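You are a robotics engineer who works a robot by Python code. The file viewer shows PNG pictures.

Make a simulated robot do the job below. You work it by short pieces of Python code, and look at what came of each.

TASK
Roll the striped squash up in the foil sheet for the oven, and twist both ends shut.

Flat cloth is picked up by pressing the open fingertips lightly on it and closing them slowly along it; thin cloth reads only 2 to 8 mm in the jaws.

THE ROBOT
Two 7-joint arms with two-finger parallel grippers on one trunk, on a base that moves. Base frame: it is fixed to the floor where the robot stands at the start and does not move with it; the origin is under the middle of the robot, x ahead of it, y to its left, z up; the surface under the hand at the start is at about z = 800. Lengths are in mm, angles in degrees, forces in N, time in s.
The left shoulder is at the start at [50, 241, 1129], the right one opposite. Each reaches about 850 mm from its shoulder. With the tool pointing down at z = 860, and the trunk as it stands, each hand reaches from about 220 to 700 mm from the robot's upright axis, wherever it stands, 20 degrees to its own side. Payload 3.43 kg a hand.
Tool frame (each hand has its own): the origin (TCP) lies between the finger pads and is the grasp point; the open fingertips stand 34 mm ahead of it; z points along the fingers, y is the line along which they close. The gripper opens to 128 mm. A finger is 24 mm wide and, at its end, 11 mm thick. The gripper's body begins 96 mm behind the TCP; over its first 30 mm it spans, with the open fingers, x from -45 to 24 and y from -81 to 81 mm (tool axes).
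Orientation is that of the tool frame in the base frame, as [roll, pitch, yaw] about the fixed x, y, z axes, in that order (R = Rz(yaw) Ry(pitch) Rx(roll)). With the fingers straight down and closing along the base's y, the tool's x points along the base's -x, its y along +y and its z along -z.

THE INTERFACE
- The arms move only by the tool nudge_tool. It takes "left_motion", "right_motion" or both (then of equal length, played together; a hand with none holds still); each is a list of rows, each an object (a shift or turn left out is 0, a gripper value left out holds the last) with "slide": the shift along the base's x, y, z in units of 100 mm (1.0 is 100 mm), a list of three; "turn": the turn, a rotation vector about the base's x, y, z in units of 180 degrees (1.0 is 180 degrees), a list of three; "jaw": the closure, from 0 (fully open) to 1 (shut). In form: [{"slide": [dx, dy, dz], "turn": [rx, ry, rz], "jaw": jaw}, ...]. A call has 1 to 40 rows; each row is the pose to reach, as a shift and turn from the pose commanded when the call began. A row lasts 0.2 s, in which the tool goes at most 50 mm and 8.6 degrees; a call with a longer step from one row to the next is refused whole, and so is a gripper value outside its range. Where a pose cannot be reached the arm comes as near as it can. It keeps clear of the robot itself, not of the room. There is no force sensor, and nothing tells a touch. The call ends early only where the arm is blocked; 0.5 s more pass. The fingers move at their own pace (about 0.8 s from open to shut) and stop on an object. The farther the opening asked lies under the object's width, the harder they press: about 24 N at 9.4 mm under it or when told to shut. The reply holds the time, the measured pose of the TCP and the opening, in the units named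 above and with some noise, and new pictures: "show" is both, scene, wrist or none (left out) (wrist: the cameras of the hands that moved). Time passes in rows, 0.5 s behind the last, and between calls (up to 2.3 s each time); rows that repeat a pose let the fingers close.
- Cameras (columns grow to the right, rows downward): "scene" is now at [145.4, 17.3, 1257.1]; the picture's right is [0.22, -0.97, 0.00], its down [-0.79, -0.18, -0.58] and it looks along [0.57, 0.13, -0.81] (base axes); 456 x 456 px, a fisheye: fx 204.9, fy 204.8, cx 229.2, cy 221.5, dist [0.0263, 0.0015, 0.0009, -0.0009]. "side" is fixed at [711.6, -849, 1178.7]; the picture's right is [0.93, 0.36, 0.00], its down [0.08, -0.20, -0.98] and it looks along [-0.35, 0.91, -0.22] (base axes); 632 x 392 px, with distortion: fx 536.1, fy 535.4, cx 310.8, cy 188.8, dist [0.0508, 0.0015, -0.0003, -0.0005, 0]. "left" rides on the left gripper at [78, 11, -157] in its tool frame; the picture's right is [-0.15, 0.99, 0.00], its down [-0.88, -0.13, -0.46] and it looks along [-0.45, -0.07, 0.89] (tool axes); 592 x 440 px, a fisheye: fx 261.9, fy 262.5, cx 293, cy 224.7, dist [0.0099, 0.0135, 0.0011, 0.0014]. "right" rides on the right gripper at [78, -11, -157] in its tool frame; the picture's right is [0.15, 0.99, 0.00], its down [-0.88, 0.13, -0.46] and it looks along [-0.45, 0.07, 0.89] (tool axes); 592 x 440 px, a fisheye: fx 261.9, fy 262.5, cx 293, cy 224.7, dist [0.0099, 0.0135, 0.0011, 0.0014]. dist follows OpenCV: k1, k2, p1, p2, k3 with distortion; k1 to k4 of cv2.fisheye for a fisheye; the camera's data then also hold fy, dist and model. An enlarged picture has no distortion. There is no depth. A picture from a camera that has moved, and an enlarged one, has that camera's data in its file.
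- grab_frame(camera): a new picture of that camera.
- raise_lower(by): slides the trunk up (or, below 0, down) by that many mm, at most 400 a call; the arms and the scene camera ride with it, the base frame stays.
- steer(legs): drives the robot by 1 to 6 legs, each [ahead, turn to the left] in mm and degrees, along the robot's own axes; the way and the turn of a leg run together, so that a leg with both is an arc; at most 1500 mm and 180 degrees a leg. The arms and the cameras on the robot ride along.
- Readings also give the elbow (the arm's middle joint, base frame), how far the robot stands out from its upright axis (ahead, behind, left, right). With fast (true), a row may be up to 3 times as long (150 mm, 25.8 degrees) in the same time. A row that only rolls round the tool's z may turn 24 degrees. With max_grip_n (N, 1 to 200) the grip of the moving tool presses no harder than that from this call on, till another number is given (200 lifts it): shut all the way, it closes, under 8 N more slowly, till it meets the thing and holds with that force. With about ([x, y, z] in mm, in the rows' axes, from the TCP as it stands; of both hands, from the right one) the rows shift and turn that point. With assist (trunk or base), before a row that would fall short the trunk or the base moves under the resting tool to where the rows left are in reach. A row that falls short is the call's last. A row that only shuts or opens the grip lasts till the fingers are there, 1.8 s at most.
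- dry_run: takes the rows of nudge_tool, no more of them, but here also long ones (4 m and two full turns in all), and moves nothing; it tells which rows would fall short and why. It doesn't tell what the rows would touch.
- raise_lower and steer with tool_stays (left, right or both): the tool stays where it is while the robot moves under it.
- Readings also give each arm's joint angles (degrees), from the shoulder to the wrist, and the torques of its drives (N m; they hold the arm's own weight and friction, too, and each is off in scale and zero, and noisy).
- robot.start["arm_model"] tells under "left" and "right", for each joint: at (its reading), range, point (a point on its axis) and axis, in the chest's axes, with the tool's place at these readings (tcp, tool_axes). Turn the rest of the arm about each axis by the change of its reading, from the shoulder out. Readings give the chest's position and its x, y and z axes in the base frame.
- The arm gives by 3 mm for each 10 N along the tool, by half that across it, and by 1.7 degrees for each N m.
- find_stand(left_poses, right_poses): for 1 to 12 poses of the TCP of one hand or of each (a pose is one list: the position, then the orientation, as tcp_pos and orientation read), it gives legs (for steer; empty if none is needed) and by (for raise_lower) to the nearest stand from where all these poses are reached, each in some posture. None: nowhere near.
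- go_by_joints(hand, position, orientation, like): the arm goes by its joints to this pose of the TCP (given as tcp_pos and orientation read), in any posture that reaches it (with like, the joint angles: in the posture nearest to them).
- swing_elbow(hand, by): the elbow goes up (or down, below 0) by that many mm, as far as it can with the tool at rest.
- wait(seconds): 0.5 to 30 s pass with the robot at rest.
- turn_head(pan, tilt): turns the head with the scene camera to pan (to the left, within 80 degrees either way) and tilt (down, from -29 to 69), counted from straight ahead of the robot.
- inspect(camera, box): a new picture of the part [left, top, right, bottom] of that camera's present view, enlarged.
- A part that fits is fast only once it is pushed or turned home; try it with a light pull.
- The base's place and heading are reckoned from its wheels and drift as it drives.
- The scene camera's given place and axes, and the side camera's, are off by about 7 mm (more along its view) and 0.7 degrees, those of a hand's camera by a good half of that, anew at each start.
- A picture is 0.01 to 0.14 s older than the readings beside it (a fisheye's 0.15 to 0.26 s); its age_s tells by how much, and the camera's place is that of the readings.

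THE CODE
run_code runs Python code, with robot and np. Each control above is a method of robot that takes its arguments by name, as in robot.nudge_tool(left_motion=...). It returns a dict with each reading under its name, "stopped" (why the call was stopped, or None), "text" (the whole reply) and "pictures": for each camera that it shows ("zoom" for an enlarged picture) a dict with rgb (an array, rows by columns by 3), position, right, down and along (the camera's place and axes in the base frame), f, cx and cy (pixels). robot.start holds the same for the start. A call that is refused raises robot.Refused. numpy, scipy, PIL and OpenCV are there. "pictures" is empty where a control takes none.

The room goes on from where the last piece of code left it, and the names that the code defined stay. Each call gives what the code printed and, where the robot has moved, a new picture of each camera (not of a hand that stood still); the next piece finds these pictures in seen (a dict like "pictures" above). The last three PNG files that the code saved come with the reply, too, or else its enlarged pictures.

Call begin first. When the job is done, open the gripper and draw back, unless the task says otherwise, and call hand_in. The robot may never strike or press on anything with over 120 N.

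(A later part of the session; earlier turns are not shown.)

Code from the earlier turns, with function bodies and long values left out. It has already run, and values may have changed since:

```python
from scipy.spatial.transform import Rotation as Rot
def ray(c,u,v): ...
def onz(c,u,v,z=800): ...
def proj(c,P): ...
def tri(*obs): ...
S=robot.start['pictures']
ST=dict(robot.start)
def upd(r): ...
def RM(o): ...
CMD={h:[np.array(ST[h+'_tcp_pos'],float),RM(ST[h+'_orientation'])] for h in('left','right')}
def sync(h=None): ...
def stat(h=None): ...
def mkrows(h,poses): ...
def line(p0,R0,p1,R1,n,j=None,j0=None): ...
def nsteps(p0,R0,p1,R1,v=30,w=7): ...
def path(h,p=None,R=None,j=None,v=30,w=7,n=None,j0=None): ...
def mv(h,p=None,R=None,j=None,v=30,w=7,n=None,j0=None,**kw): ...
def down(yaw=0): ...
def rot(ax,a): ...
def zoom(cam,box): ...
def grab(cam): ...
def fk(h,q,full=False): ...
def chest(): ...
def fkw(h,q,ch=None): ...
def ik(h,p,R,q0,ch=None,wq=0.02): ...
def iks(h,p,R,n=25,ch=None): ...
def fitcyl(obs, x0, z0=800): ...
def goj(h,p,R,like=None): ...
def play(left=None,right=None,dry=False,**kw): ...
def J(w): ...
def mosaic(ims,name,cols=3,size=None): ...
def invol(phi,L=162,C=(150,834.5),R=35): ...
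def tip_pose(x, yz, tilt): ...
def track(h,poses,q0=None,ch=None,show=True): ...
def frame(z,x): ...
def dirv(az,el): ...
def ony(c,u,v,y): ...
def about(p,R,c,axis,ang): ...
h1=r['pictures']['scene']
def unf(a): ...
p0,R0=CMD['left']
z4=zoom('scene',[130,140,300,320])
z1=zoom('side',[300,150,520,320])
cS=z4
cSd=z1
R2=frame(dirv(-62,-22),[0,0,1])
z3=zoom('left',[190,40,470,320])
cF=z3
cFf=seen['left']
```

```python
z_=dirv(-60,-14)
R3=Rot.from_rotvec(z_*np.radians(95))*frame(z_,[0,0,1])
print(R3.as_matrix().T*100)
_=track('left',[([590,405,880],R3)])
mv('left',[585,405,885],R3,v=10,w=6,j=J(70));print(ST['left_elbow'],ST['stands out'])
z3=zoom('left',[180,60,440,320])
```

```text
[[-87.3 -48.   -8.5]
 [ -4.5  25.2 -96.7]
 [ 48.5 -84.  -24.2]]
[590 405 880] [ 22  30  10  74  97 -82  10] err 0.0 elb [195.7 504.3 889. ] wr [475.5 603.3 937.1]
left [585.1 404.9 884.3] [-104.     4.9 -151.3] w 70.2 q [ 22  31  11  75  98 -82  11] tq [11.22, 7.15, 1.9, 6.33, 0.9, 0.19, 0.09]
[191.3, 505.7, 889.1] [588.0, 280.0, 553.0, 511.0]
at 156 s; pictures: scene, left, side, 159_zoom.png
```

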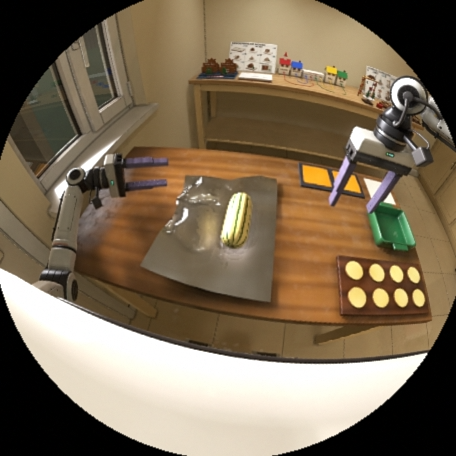

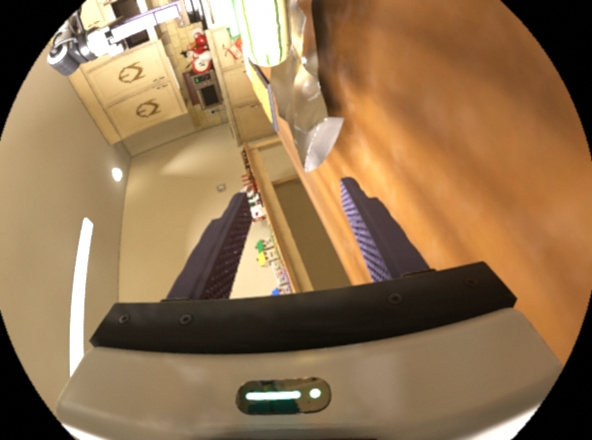

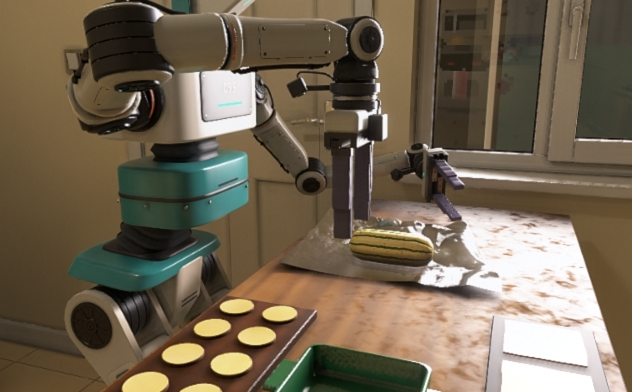

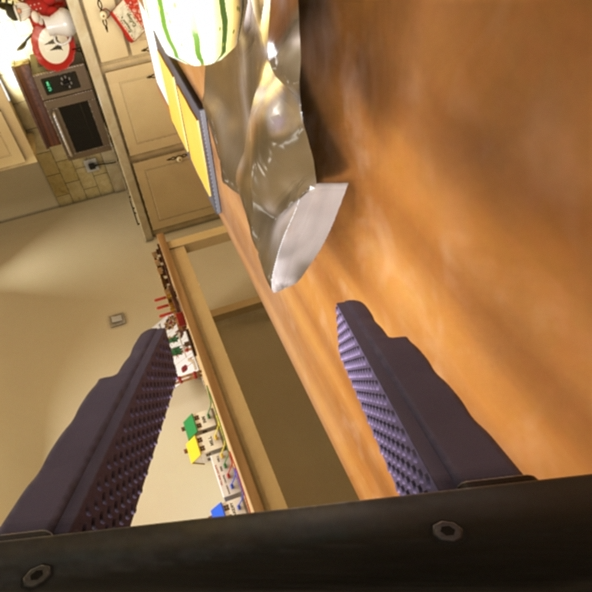

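```python
cG=z3
K=onz(cG,349,183);print('corner',K, proj(cF,K))
F1=tri((cG,275,292),(cF,119,329),(cSd,443,161));print('fold',F1)
print(tri((cG,349,183),(cF,192,371)))
print('far edge kink',tri((cS,277,109),(cSd,488,262)),tri((cF,166,262),(cS,277,109)),tri((cF,166,262),(cG,240,195)))
```

```text
corner [583.7 307.9 800. ] [196.  376.1]
fold (array([622.4, 329. , 851.8]), [3.1, 1.1, 2.2])
(array([591.7, 298.3, 794.4]), [0.8, 0.8])
far edge kink (array([681.3, 193.2, 815. ]), [9.9, 9.9]) (array([670.9, 194.6, 826.1]), [7.8, 7.8]) (array([649.4, 208. , 830.9]), [6.2, 6.2])
at 156 s; pictures: none, as the robot has not moved
```

```python
z_=dirv(-68,-24)
R4=Rot.from_rotvec(z_*np.radians(-22))*frame(z_,[0,0,1])
tip=np.array([616,297,826.]);pg=tip-34*z_
F1p=np.array([622,329,852.]);ax=np.array([0.36,-0.91,-0.22]);ax/=np.linalg.norm(ax)
def unf2(a):
    p,R=about(pg,R4,F1p,ax,a)
    return p+np.array([0,-12,32])*min(a/70,1)+np.array([10,0,0])*min(a/140,1),R,None
_=track('left',[(pg-70*z_,R4),(pg,R4)]+[unf2(a) for a in (40,80,120,160)])
mv('left',pg-70*z_+[0,0,15],R4,v=10,w=7,j=J(34));print(ST['left_elbow'])
mv('left',pg-45*z_,R4,v=10)
z3=zoom('left',[220,120,380,280])
print(proj(z3,[tip,K,F1p]))
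```

```text
[580.4 385.1 868.3] [ 27  35   1  73  95 -86 129] err 0.0 elb [211.3 520.2 909.4] wr [499.7 585.  964.3]
[604.4 325.8 839.8] [ 29  28  -4  71  90 -80 129] err 0.0 elb [227.9 488.2 896.9] wr [523.7 525.7 935.9]
[617.9 325.1 850. ] [ 26  27  -2  77  88 -72  92] err 0.0 elb [214.2 483.  885.4] wr [508.9 516.6 934.5]
[634.6 325.1 865.1] [ 25  24   1  75  91 -69  48] err 0.0 elb [215.8 469.  878.7] wr [509.4 516.8 922.3]
[647.9 326.8 875.5] [ 29  20   5  66  96 -73   0] err 0.0 elb [235.4 453.5 883.1] wr [526.3 527.2 902.3]
[651.6 324.2 889.9] [ 36  19   6  54  99 -82 -45] err 0.0 elb [264.7 448.  902.1] wr [551.6 537.8 897.6]
left [579.5 386.1 883.2] [140.2 -57.9 -23.4] w 34.1 q [ 28  36   0  75  96 -86 131] tq [12.31, 7.51, 2.77, 5.84, 1.01, 0.12, 0.07]
[210.8, 525.6, 915.4]
left [588.5 363.2 858.7] [140.  -57.9 -23.4] w 34.1 q [ 28  33  -2  73  94 -83 129] tq [11.7, 6.64, 2.8, 6.38, 0.9, 0.26, 0.09]
[[274.9 257. ]
 [336.  394.9]
 [215.1 239.1]]
at 161 s; pictures: scene, left, side, 163_zoom.png
```

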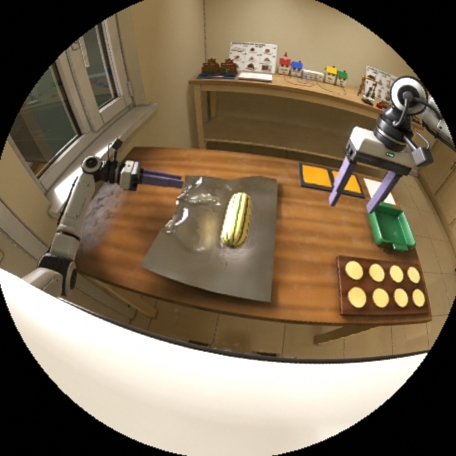

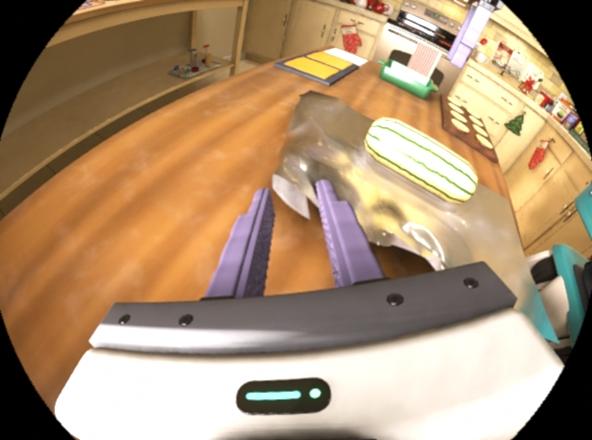

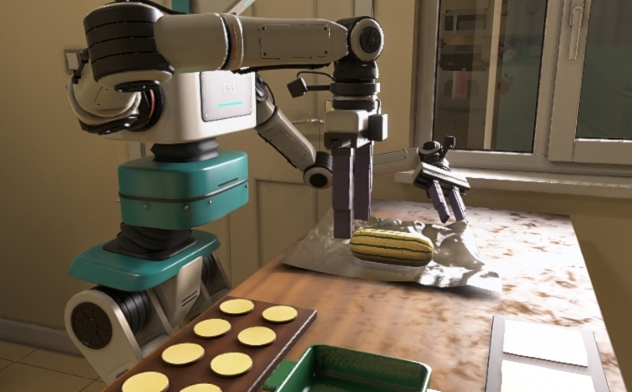

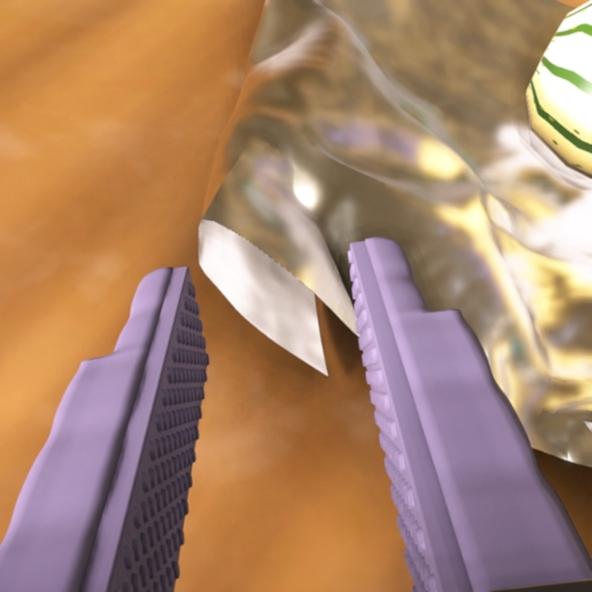

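```python
h_=dirv(-68,0)
tip=np.array([615,296,822.]);pg=tip-34*z_
mv('left',CMD['left'][0]-15*z_,v=10)
mv('left',pg-55*h_,R4,j=J(26),v=8)
mv('left',pg-35*h_,R4,v=6)
a=zoom('left',[220,120,380,280])['rgb']
mv('left',pg,R4,v=6)
b=zoom('left',[220,120,380,280])['rgb']
mosaic([a,b],'a.png',2)
```

```text
left [584.4 377.5 864. ] [140.  -57.9 -23.4] w 34.1 q [ 28  34  -1  73  95 -84 129] tq [11.76, 6.7, 2.89, 6.45, 0.93, 0.21, 0.09]
left [581.1 375.  835.6] [140.  -57.9 -23.4] w 26.3 q [ 26  33  -1  70  94 -83 125] tq [11.9, 6.86, 2.68, 5.73, 0.95, 0.09, -0.01]
left [590.1 357.2 835.7] [140.  -57.9 -23.4] w 26.3 q [ 28  31  -2  70  93 -82 126] tq [12.15, 6.32, 2.63, 6.52, 0.89, 0.19, 0.08]
left [602.  322.7 836.1] [140.  -57.9 -23.5] w 26.3 q [ 29  28  -5  71  90 -79 128] tq [12.12, 5.88, 2.62, 6.59, 0.91, 0.23, 0.08]
at 166 s; pictures: scene, left, side, a.png
```

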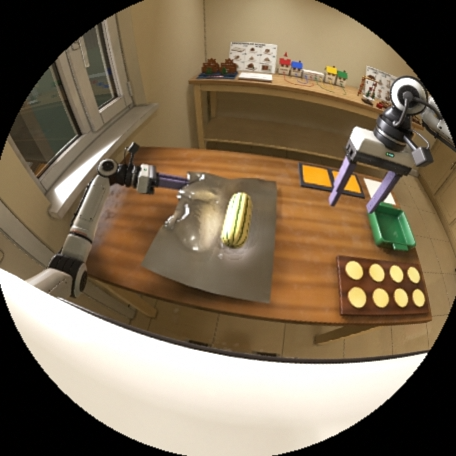

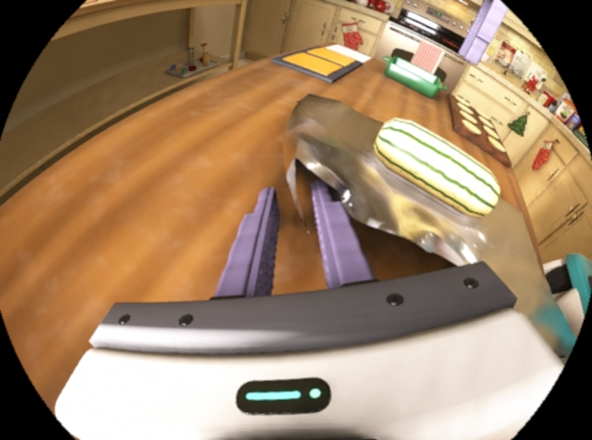

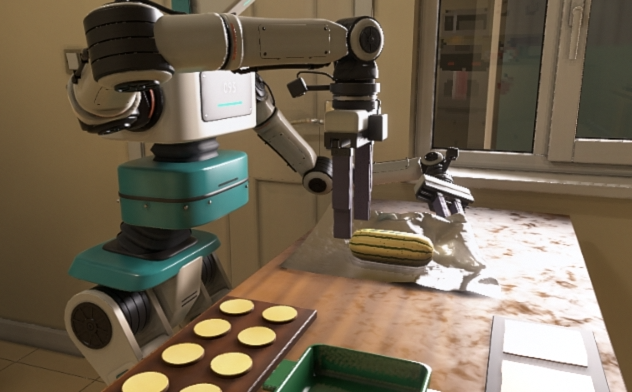

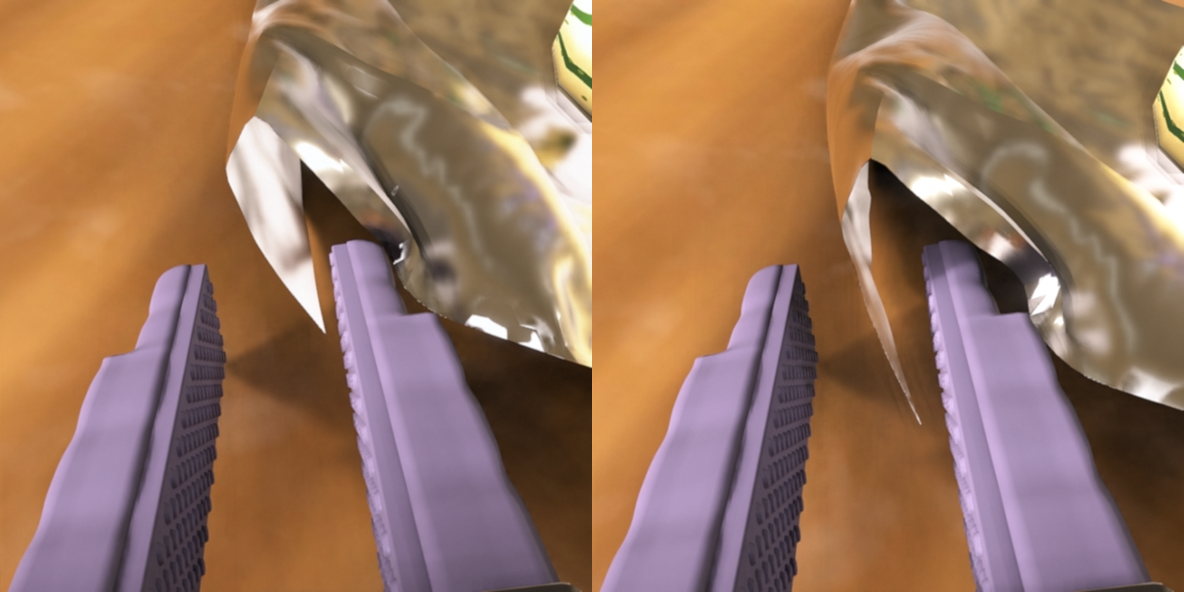

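```python
z4=zoom('scene',[150,155,230,235])
z1=zoom('side',[400,180,500,260])
z3=zoom('left',[220,120,380,280])
print(tip,proj(z4,[tip,pg]),proj(z1,[tip,pg]))
o,d=ray(z3,328,424);print([o+d*t for t in (150,170,190,210)])
o,d=ray(z3,278,160);print([o+d*t for t in (170,190,210)])
```

```text
[615. 296. 822.] [[283.8 213.9]
 [226.5 203.6]] [[360.  282.4]
 [342.1 232.1]]
[array([587. , 340.8, 854.6]), array([588.2, 328.2, 839.2]), array([589.4, 315.5, 823.7]), array([590.7, 302.9, 808.3])]
[array([619.3, 304.5, 870.7]), array([624.2, 289.1, 858.9]), array([629.2, 273.6, 847.2])]
at 166 s; pictures: 172_zoom.png, 173_zoom.png, 174_zoom.png
```

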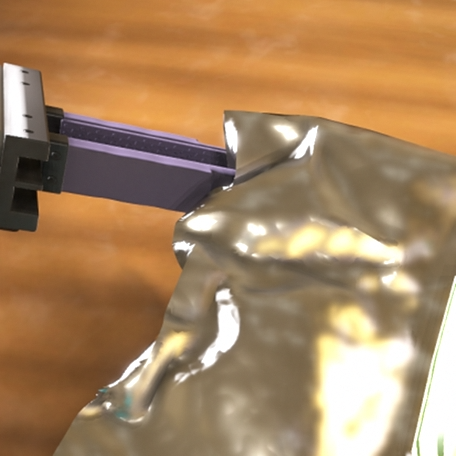

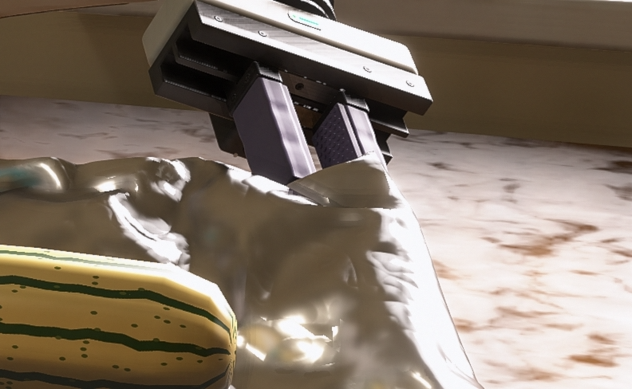

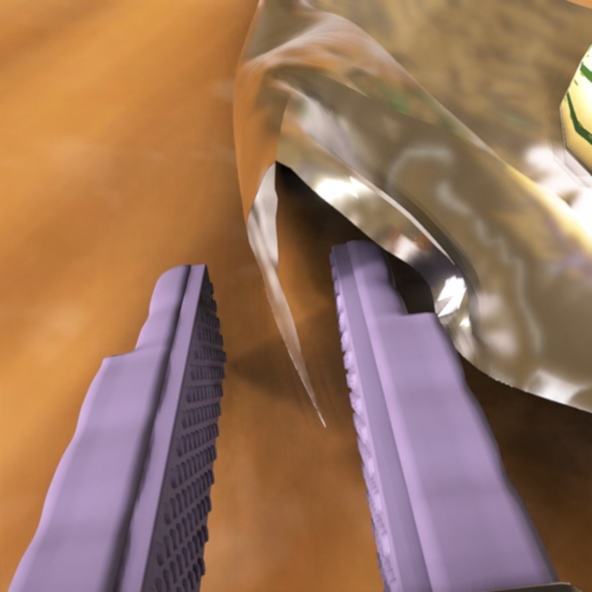

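```python
pg=pg+[0,0,5]
mv('left',pg,n=2)
mv('left',j=1,j0=J(26),n=5);mv('left',j=1,n=2)
F1p=np.array([617,312,876.]);ax=np.array([0.41,-0.85,-0.30]);ax/=np.linalg.norm(ax)
def unf2(a):
    p,R=about(pg,R4,F1p,ax,a)
    return p+np.array([0,0,6])*min(a/70,1)+np.array([8,0,0])*min(a/140,1),R,None
_=track('left',[unf2(a) for a in (40,80,120,160)])
play(left=[unf2(a) for a in np.arange(5,101,5)]);stat('left');print(ST['left_elbow'],ST['stands out'])
z4=zoom('scene',[130,140,300,320])
z1=zoom('side',[300,150,520,320])
```

```text
left [601.9 324.7 840.7] [140.2 -57.9 -23.5] w 26.3 q [ 29  28  -5  72  90 -79 129] tq [13.04, 5.18, 2.44, 6.57, 0.86, 0.24, 0.09]
left [602.  324.5 840.8] [140.2 -57.9 -23.5] w 1.5 q [ 29  28  -5  72  90 -79 129] tq [12.59, 5.38, 2.5, 6.32, 0.93, 0.16, 0.03]
left [602.  324.5 840.8] [140.2 -57.9 -23.5] w 1.5 q [ 29  28  -5  72  90 -79 129] tq [12.69, 5.36, 2.62, 6.36, 0.94, 0.16, 0.01]
[630.2 335.  848.8] [ 32  28  -5  71  88 -75  91] err 0.0 elb [236.4 489.6 903.6] wr [531.6 525.3 947.6]
[650.7 336.9 871.1] [ 33  28  -5  71  87 -72  52] err 0.0 elb [241.5 486.9 905.6] wr [535.1 522.6 959.6]
[656.5 329.5 896.8] [ 32  26  -3  73  89 -70  13] err 0.0 elb [241.2 481.7 902. ] wr [532.5 517.7 966.8]
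[644.7 316.3 916.4] [ 30  25  -1  76  92 -71 -27] err 0.0 elb [236.  475.6 894.8] wr [525.1 513.  968.3]
left [656.  334.3 882.8] [-110.1   -8.  -144. ] w 1.5 q [ 33  27  -4  72  88 -71  33] tq [13.68, 4.95, 2.6, 6.65, 0.84, 0.48, 0.03]
[242.2, 484.1, 901.9] [659.0, 280.0, 471.0, 511.0]
at 174 s; pictures: scene, left, side, 179_zoom.png, 180_zoom.png
```

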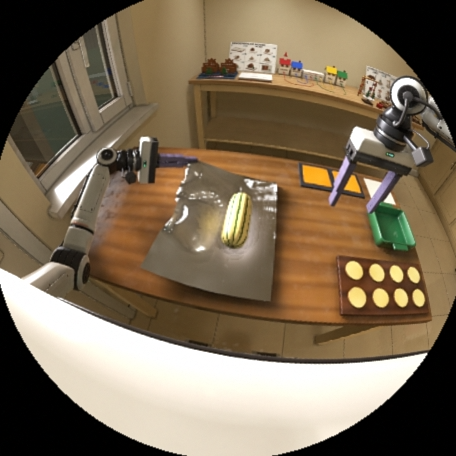

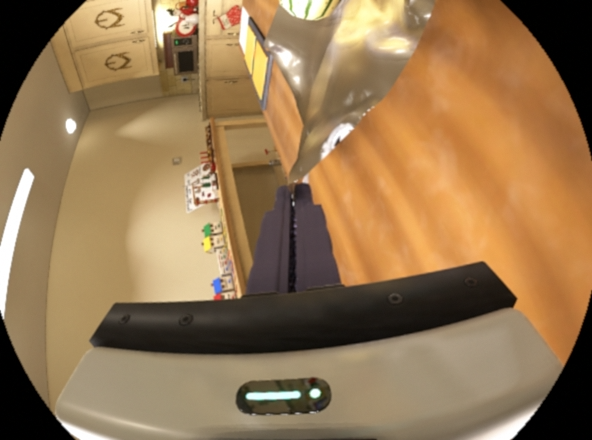

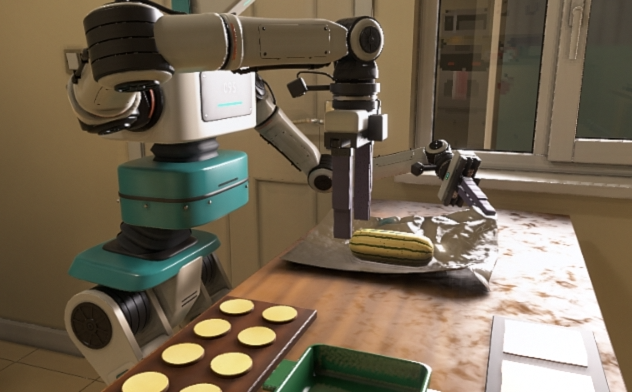

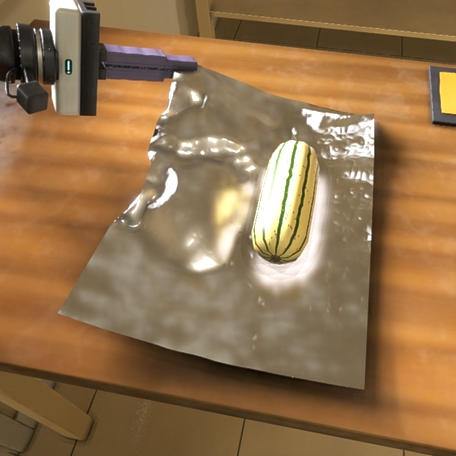

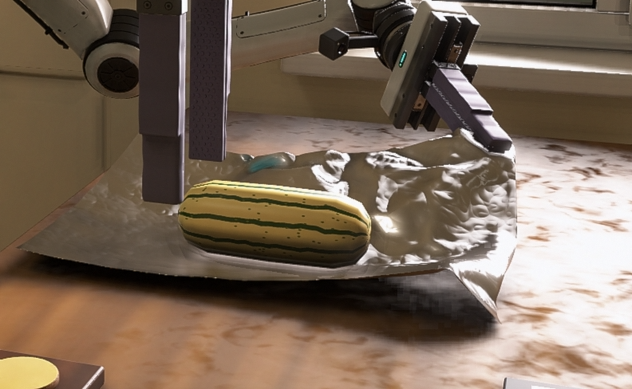

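```python
p0,R0=CMD['left']
R1=Rot.from_rotvec(R0.apply([0,0,1])*np.radians(70))*R0
mv('left',[660,333,888],R1,v=4,w=5);print(ST['left_elbow'])
a=zoom('side',[300,150,520,320])['rgb']
R2=Rot.from_rotvec(R0.apply([0,0,1])*np.radians(30))*R0
mv('left',[660,333,884],R2,v=4,w=6)
mv('left',j=J(30),j0=1,n=4)
mv('left',CMD['left'][0]-50*R0.apply([0,0,1])+[-10,10,0],v=10)
Rf=frame(dirv(-75,-22),[0,0,1])
mv('left',[540,390,900],Rf,v=10,w=7,j=J(110));print(ST['left_elbow'],ST['stands out'])
z4=zoom('scene',[130,140,300,320])
z1=zoom('side',[270,150,520,320])
mosaic([a,z1['rgb'],z4['rgb']],'a.png',2)
```

```text
left [659.7 333.2 888.6] [-127.1   56.  -178.7] w 1.5 q [ 34  27  -4  71  88 -70 -37] tq [13.61, 5.49, 3.0, 6.85, 0.87, 0.57, -0.02]
[244.4, 484.6, 905.5]
left [659.6 333.4 884.1] [-110.9   20.5 -154.5] w 1.5 q [ 34  26  -4  71  87 -71   2] tq [14.04, 4.83, 2.07, 6.85, 0.8, 0.26, 0.11]
left [659.5 333.2 884.3] [-111.1   20.4 -154.6] w 30.2 q [ 34  26  -4  71  87 -71   2] tq [13.57, 4.85, 2.35, 6.62, 0.88, 0.28, 0.06]
left [624.3 382.5 900.6] [-111.1   20.4 -154.5] w 30.2 q [ 29  33   0  76  93 -74   4] tq [12.32, 6.77, 2.79, 6.1, 0.91, 0.24, 0.02]
left [539.8 391.2 901.1] [-179.6  -68.1  -75.5] w 109.7 q [ 26  41  -2  77 106 -89 107] tq [10.43, 8.35, 3.76, 5.72, 0.88, 0.24, 0.1]
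[195.3, 546.6, 925.2] [587.0, 280.0, 546.0, 511.0]
at 187 s; pictures: scene, left, side, a.png
```

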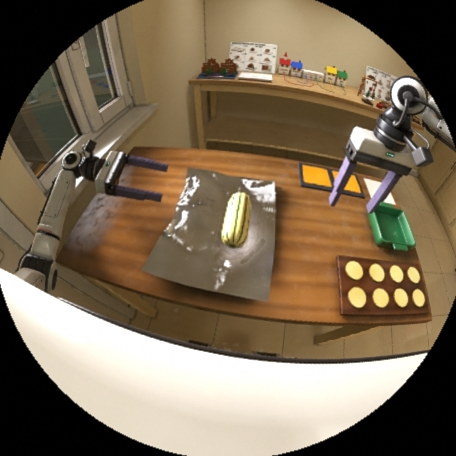

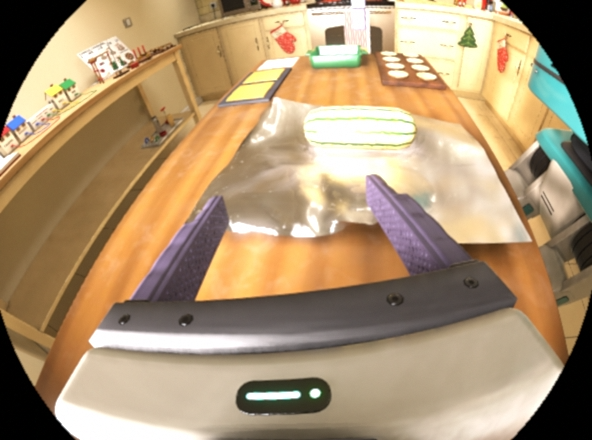

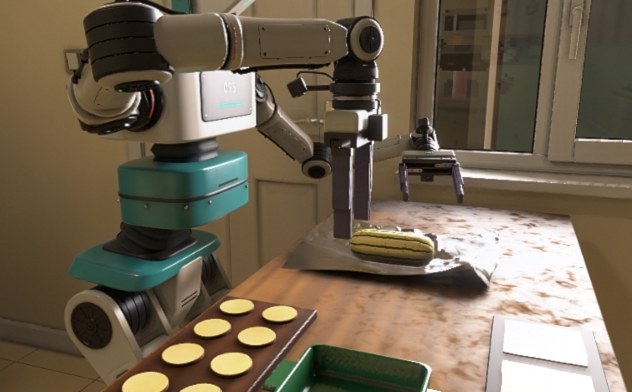

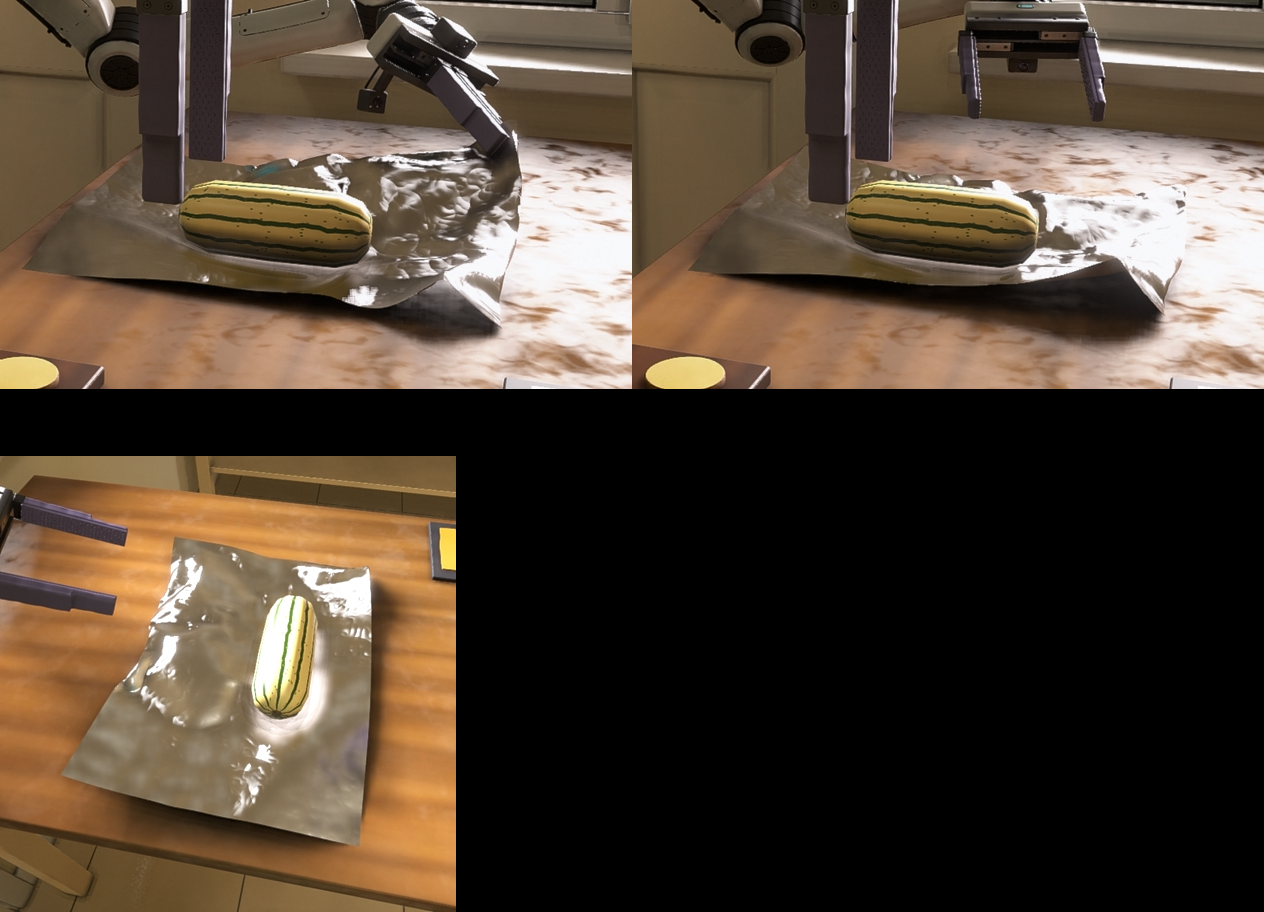

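```python
cl=seen['left']
for pl,ps in [((531,241),(62,318)),((190,222),(174,81))]: print(tri((cl,*pl),(z4,*ps)))
EL=-22
Rf=frame(dirv(-90,EL),[0,0,1]);zf=Rf.apply([0,0,1]);xf=Rf.apply([1,0,0])
def fork(corner,top,x=499):
    c=np.array([x,corner[0],corner[1]])
    return c-(12 if top else -12)*xf-34*zf
def forkp(phi,C=(150,834.5)):
    if phi<=112: return fork(invol(phi,152,C,35.5),True)
    return fork(invol(phi,128+5*(phi-112)/90,C,35.5+1*(phi-112)/90),False)
p_under=fork((352,825),True)
_=track('left',[(p_under,Rf)]+[(forkp(a),Rf) for a in (12,50,90,112,113,160,202)])
```

```text
(array([315.7, 346.6, 847. ]), [2.7, 2.7])
(array([679.4, 348.9, 848.1]), [7.2, 7.2])
[499.  388.  826.6] [  28   39   -7   63  105 -101   88] err 0.0 elb [207.1 535.2 919.6] wr [499.  606.8 915.1]
[499.  334.8 831.4] [ 25  35  -8  73 104 -96  94] err 0.0 elb [200.6 521.5 903.9] wr [499.  553.6 919.9]
[499. 291. 906.] [ 27  35  -8  86 105 -93 110] err 0.0 elb [211.  520.4 909.1] wr [499.  509.8 994.5]
[499.  221.5 932.3] [ 30  30 -13  94 101 -88 120] err 0.0 elb [228.5 496.2 902.3] wr [ 499.   440.3 1020.8]
[499. 188. 926.] [ 30  27 -16  95  97 -85 121] err 0.0 elb [233.1 480.6 895.4] wr [ 499.   406.8 1014.5]
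[499.  187.  925.6] [ 30  27 -16  95  97 -85 121] err 0.0 elb [233.1 480.2 895.2] wr [ 499.   405.9 1014.1]
[499.  161.1 902.5] [ 29  24 -19  94  94 -82 120] err 0.0 elb [230.8 465.7 885.7] wr [499.  379.9 991. ]
[499.  159.4 890.6] [ 28  24 -19  93  94 -81 118] err 0.0 elb [227.5 463.6 882.6] wr [499.  378.2 979.1]
at 187 s; pictures: none, as the robot has not moved
```

```python
print(tri((S['left'],505,162),(S['side'],396,172),(h1,290,232)))
print(tri((S['side'],394,178),(h1,309,264)))
z1=zoom('side',[380,150,500,210])
```

```text
(array([391.1, 688. , 924.9]), [48.2, 42.8, 86.2])
(array([420.4, 627.8, 904.3]), [34.0, 34.0])
at 187 s; pictures: 191_zoom.png
```

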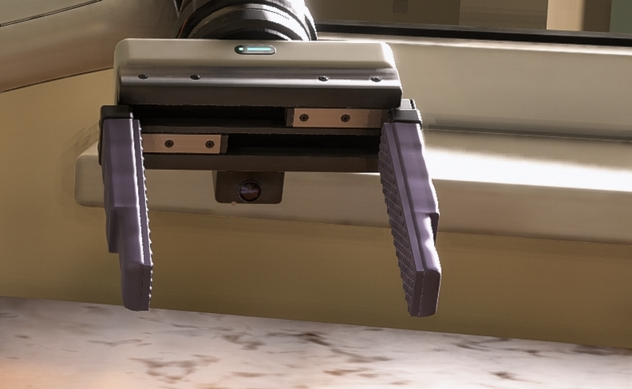

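```python
mv('left',p_under+[0,0,35],Rf,v=10,w=4,j=J(100));print(ST['left_elbow'],ST['stands out'])
mv('left',p_under+[0,0,2],Rf,v=8);print(ST['left_elbow'],ST['stands out'])
a=grab('left')['rgb']
mv('left',fork((325,827),True),Rf,v=6)
z3=zoom('left',[180,100,420,300])
```

```text
left [500.  389.1 862.9] [-179.2  -68.1  -90.5] w 99.5 q [  29   40   -6   68  108 -102   93] tq [11.46, 7.36, 2.93, 5.09, 0.91, -0.16, 0.02]
[206.4, 542.1, 927.2] [541.0, 280.0, 549.0, 511.0]
left [499.1 387.5 829.1] [-179.4  -68.2  -90.4] w 99.5 q [  28   39   -8   63  106 -101   88] tq [10.91, 7.57, 2.96, 5.63, 0.93, -0.1, 0.07]
[204.7, 536.1, 920.6] [541.0, 280.0, 549.0, 511.0]
left [499.  361.5 828.4] [-179.5  -68.1  -90.4] w 99.5 q [ 26  37  -8  68 105 -98  91] tq [11.6, 6.71, 2.85, 5.39, 0.95, -0.06, 0.05]
at 191 s; pictures: scene, left, side, 196_zoom.png
```

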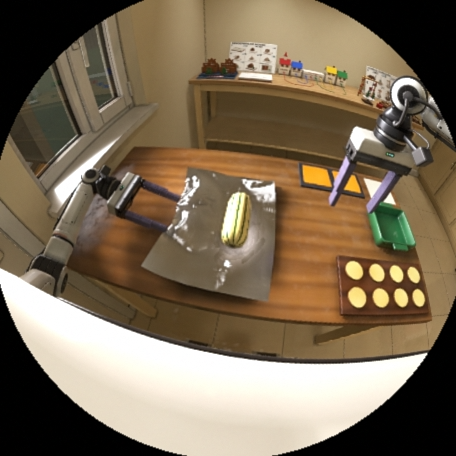

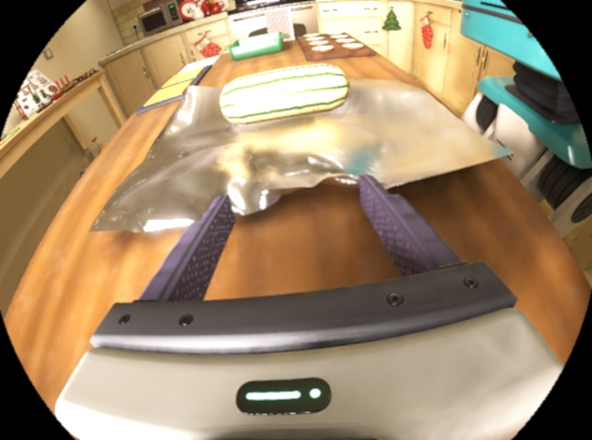

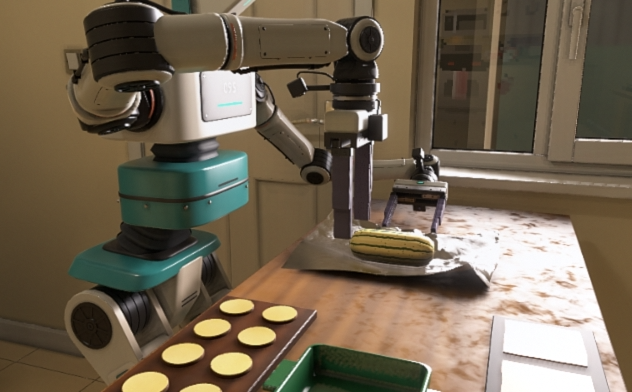

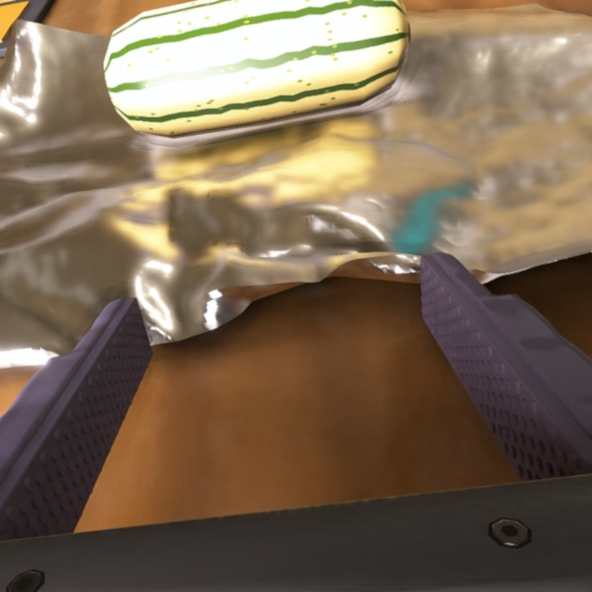

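```python
mv('left',fork((356,827),True),Rf,v=8)
mv('right',[520,72,930],down(0),j=J(10),v=20)
mv('right',[520,72,880],v=15)
mv('right',[520,72,838],v=6)
z3=zoom('left',[150,60,450,300])
z1=zoom('side',[270,150,520,320])
```

```text
left [497.6 392.5 828.7] [-179.4  -68.2  -90.4] w 99.5 q [  28   39   -7   63  106 -102   87] tq [11.72, 7.88, 2.68, 5.28, 0.91, -0.24, 0.02]
right [520.7  71.  930.2] [-179.9    0.2  179.9] w 10.8 q [ 102   14 -100   81  -78   85 -114] tq [15.92, 0.95, 6.28, -0.95, -0.15, -0.11, -0.07]
right [519.6  70.3 880.4] [-180.     0.3  179.9] w 10.8 q [  97   14 -102   82  -82   81 -113] tq [16.41, -0.79, 6.18, -1.02, -0.04, 0.1, -0.07]
right [520.   69.1 837.6] [-180.     0.2  179.9] w 10.8 q [  93   14 -104   81  -85   77 -113] tq [15.6, -0.82, 5.81, -0.64, -0.11, -0.03, -0.1]
at 199 s; pictures: scene, right, left, side, 202_zoom.png, 203_zoom.png
```

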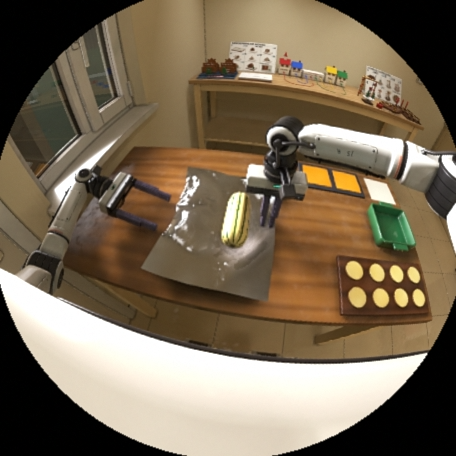

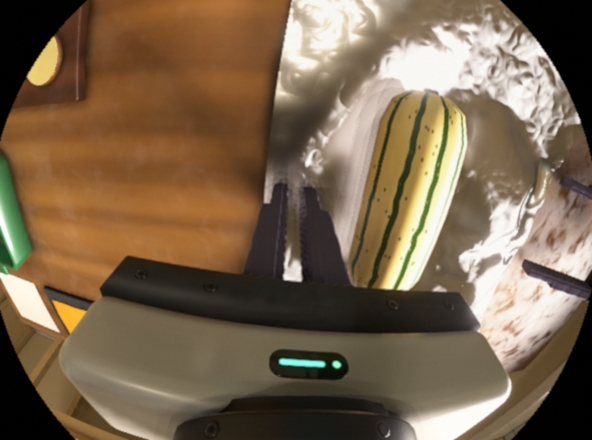

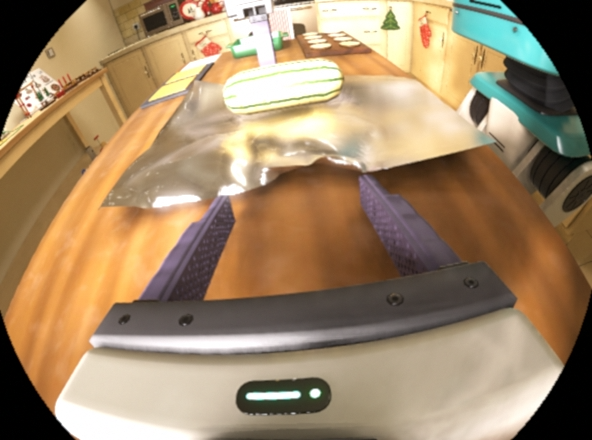

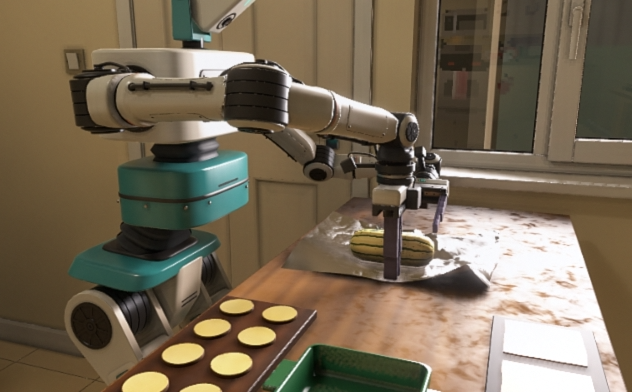

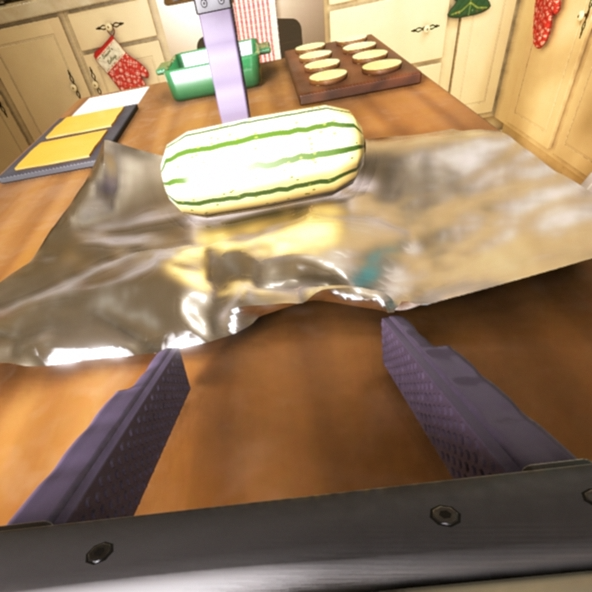

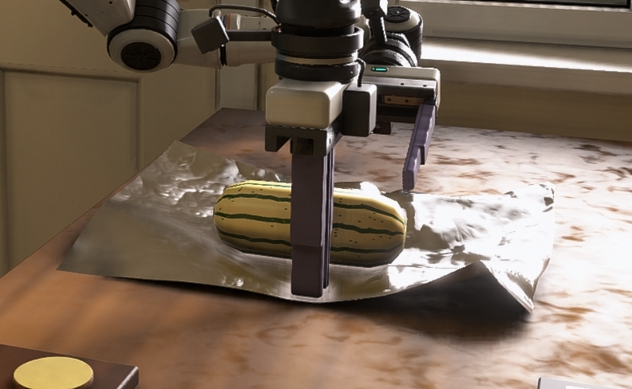

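```python
cl=seen['left']
z4=zoom('scene',[120,150,240,290])
z5=zoom('left',[340,80,520,220])
```

```text
at 199 s; pictures: 205_zoom.png, 206_zoom.png
```

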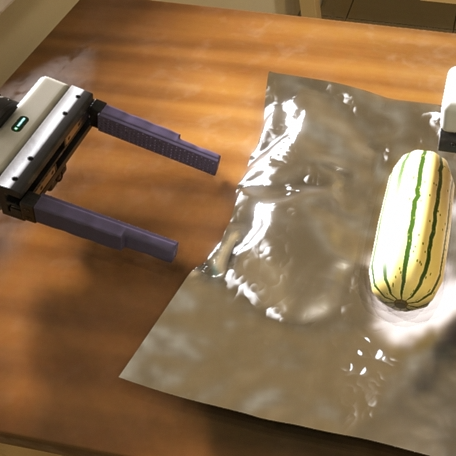

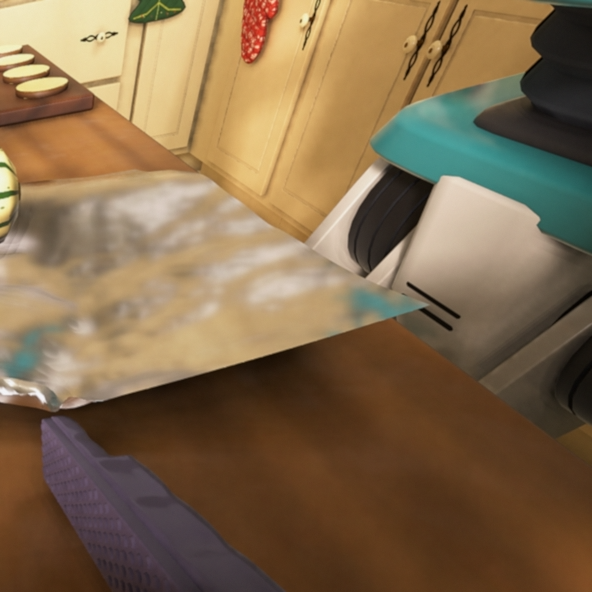

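```python
print(tri((z5,430,304),(z4,119,377)),tri((z5,62,409),(z4,192,270)))
print(tri((cl,103,205),(z4,269,72)))
print('fingertips check',tri((z5,45,420),(z4,178,243)))
Rn=frame(dirv(-72,-20),[0,0,1]);zn=Rn.apply([0,0,1])
_=track('left',[(np.array([345,375,814])-34*zn,Rn),(np.array([352,310,814])-34*zn,Rn)])
```

```text
(array([317.2, 348.6, 851.1]), [3.1, 3.1]) (array([433.8, 344.2, 825.1]), [1.5, 1.5])
(array([685.1, 347.6, 845.4]), [7.7, 7.7])
fingertips check (array([448.3, 362. , 838.1]), [4.7, 4.7])
[335.1 405.4 825.6] [-20  27  35 106 105 -98  99] err 0.0 elb [ -3.6 491.2 865.2] wr [266.6 616.3 906.4]
[342.1 340.4 825.6] [-21  21  29 115  99 -92 104] err 0.0 elb [ -8.6 462.9 852.6] wr [273.6 551.3 906.4]
at 199 s; pictures: none, as the robot has not moved
```

```python
Rn=frame(dirv(-75,-20),[0,0,1]);zn=Rn.apply([0,0,1])
def tipto(h,t,R,**k): return mv(h,np.array(t,float)-34*R.apply([0,0,1]),R,**k)
tipto('left',[440,375,835],Rn,v=10,w=3,j=J(4))
tipto('left',[336,372,830],Rn,v=12);print(ST['left_elbow'],ST['stands out'])
tipto('left',[336,366,814],Rn,v=6)
a=zoom('left',[200,100,400,280])['rgb']
tipto('left',[344,325,814],Rn,v=6)
b=zoom('left',[200,100,400,280])['rgb']
mosaic([a,b],'a.png',2)
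```

```text
left [431.4 406.4 847.3] [-179.6  -70.   -75.2] w 5.2 q [ -4  44  13  92 114 -86  99] tq [6.8, 9.71, 3.52, 4.93, 1.07, -0.05, 0.0]
left [326.2 403.  841.9] [-179.5  -70.   -75.3] w 5.2 q [-29  39  30 108 116 -88  96] tq [2.36, 8.34, 3.26, 4.75, 1.07, -0.13, 0.05]
[-20.7, 547.7, 915.3] [537.0, 280.0, 565.0, 362.0]
left [328.1 395.  826.3] [-179.8  -70.2  -75.2] w 5.2 q [-28  38  28 106 115 -87  94] tq [2.2, 7.69, 3.48, 5.16, 0.96, -0.01, 0.1]
left [335.5 355.7 825.7] [-179.6  -70.1  -75.4] w 5.2 q [-27  36  23 112 111 -82  98] tq [1.55, 6.52, 3.06, 5.72, 0.91, 0.09, 0.08]
at 207 s; pictures: scene, left, side, a.png
```

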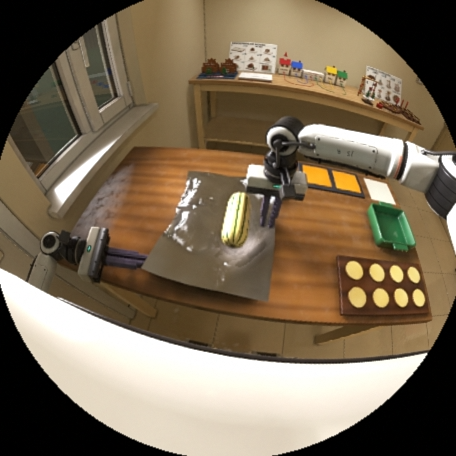

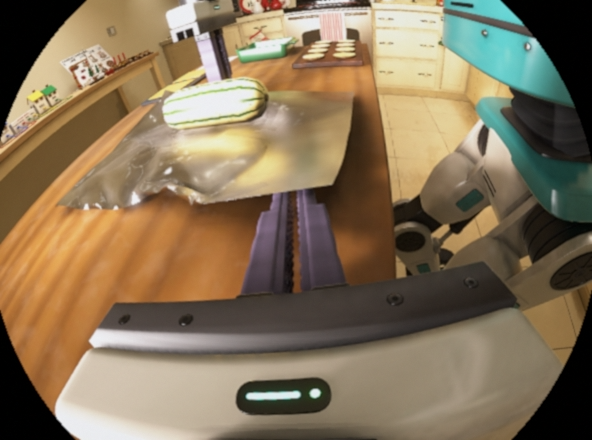

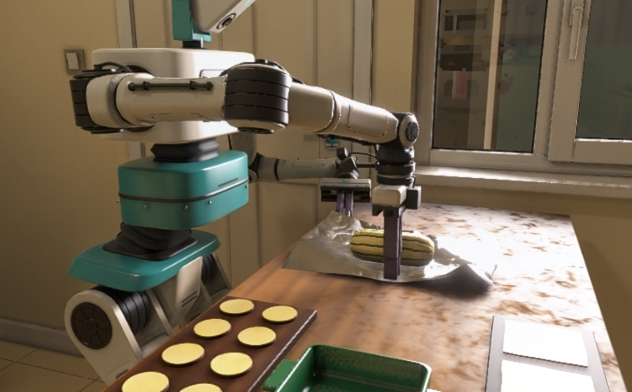

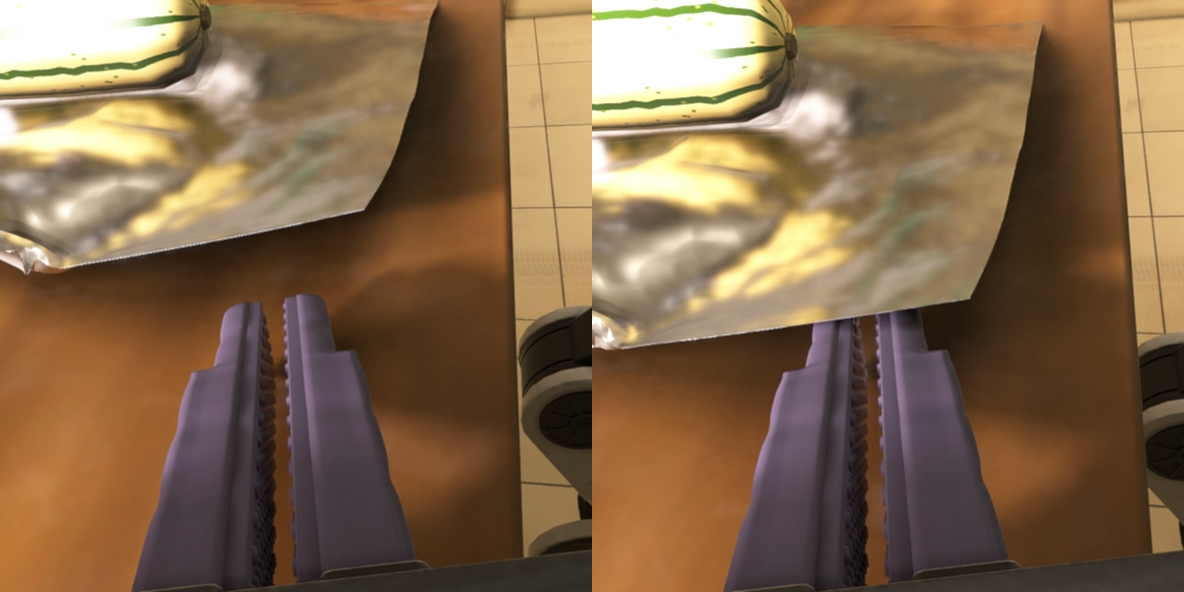

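```python
tipto('left',[352,300,822],Rn,v=6)
tipto('left',[400,292,830],Rn,v=6)
a=grab('left')['rgb']
tipto('left',[445,290,830],Rf,v=6,w=2);print(ST['left_elbow'])
b=grab('left')['rgb']
mosaic([a,b],'a.png',2)
```

```text
left [344.3 330.5 833.7] [-179.7  -70.1  -75.3] w 5.2 q [-25  36  20 115 109 -79 101] tq [2.36, 6.65, 2.95, 5.72, 0.97, 0.1, 0.04]
left [391.6 321.6 841.9] [-179.6  -70.1  -75.4] w 5.2 q [-14  38  12 110 107 -77 105] tq [4.01, 7.42, 3.08, 5.68, 0.89, 0.16, 0.09]
left [443.4 321.4 842. ] [179.4 -68.1 -89.5] w 5.2 q [ 12  40  -4  90 108 -91 100] tq [9.03, 6.91, 3.33, 5.3, 0.91, 0.15, 0.03]
[143.9, 538.6, 896.3]
at 212 s; pictures: scene, left, side, a.png
```

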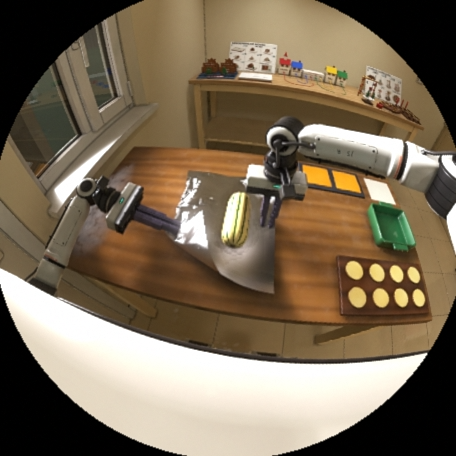

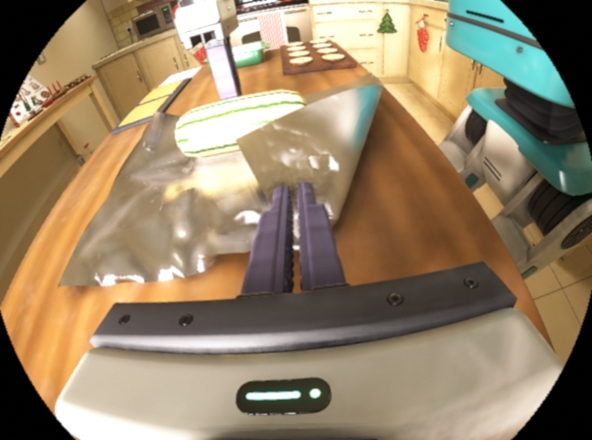

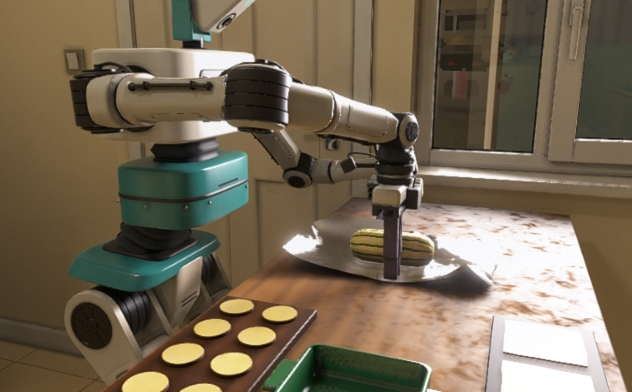

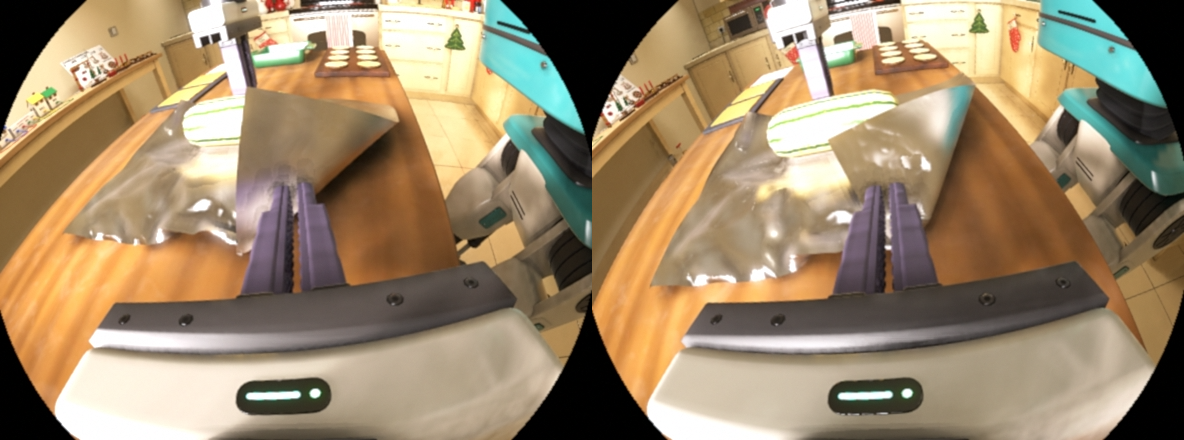

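```python
tipto('left',[400,292,830],Rn,v=6,w=2)
a=grab('left')['rgb']
tipto('left',[352,300,822],Rn,v=6)
b=grab('left')['rgb']
tipto('left',[344,330,816],Rn,v=6)
mosaic([a,b],'a.png',2)
```

```text
left [391.8 323.5 842.3] [-179.4  -69.9  -75.5] w 5.2 q [-14  39  12 110 108 -76 105] tq [4.45, 6.66, 3.29, 5.5, 1.01, 0.06, 0.0]
left [344.5 330.6 833.3] [-179.5  -69.9  -75.5] w 5.2 q [-26  37  20 116 109 -78 101] tq [2.94, 6.46, 2.96, 5.64, 1.03, 0.02, 0.01]
left [336.1 362.1 827.5] [-179.4  -69.8  -75.6] w 5.2 q [-28  38  23 112 112 -81  97] tq [2.2, 7.53, 3.09, 5.33, 1.02, -0.01, 0.05]
at 218 s; pictures: scene, left, side, a.png
```

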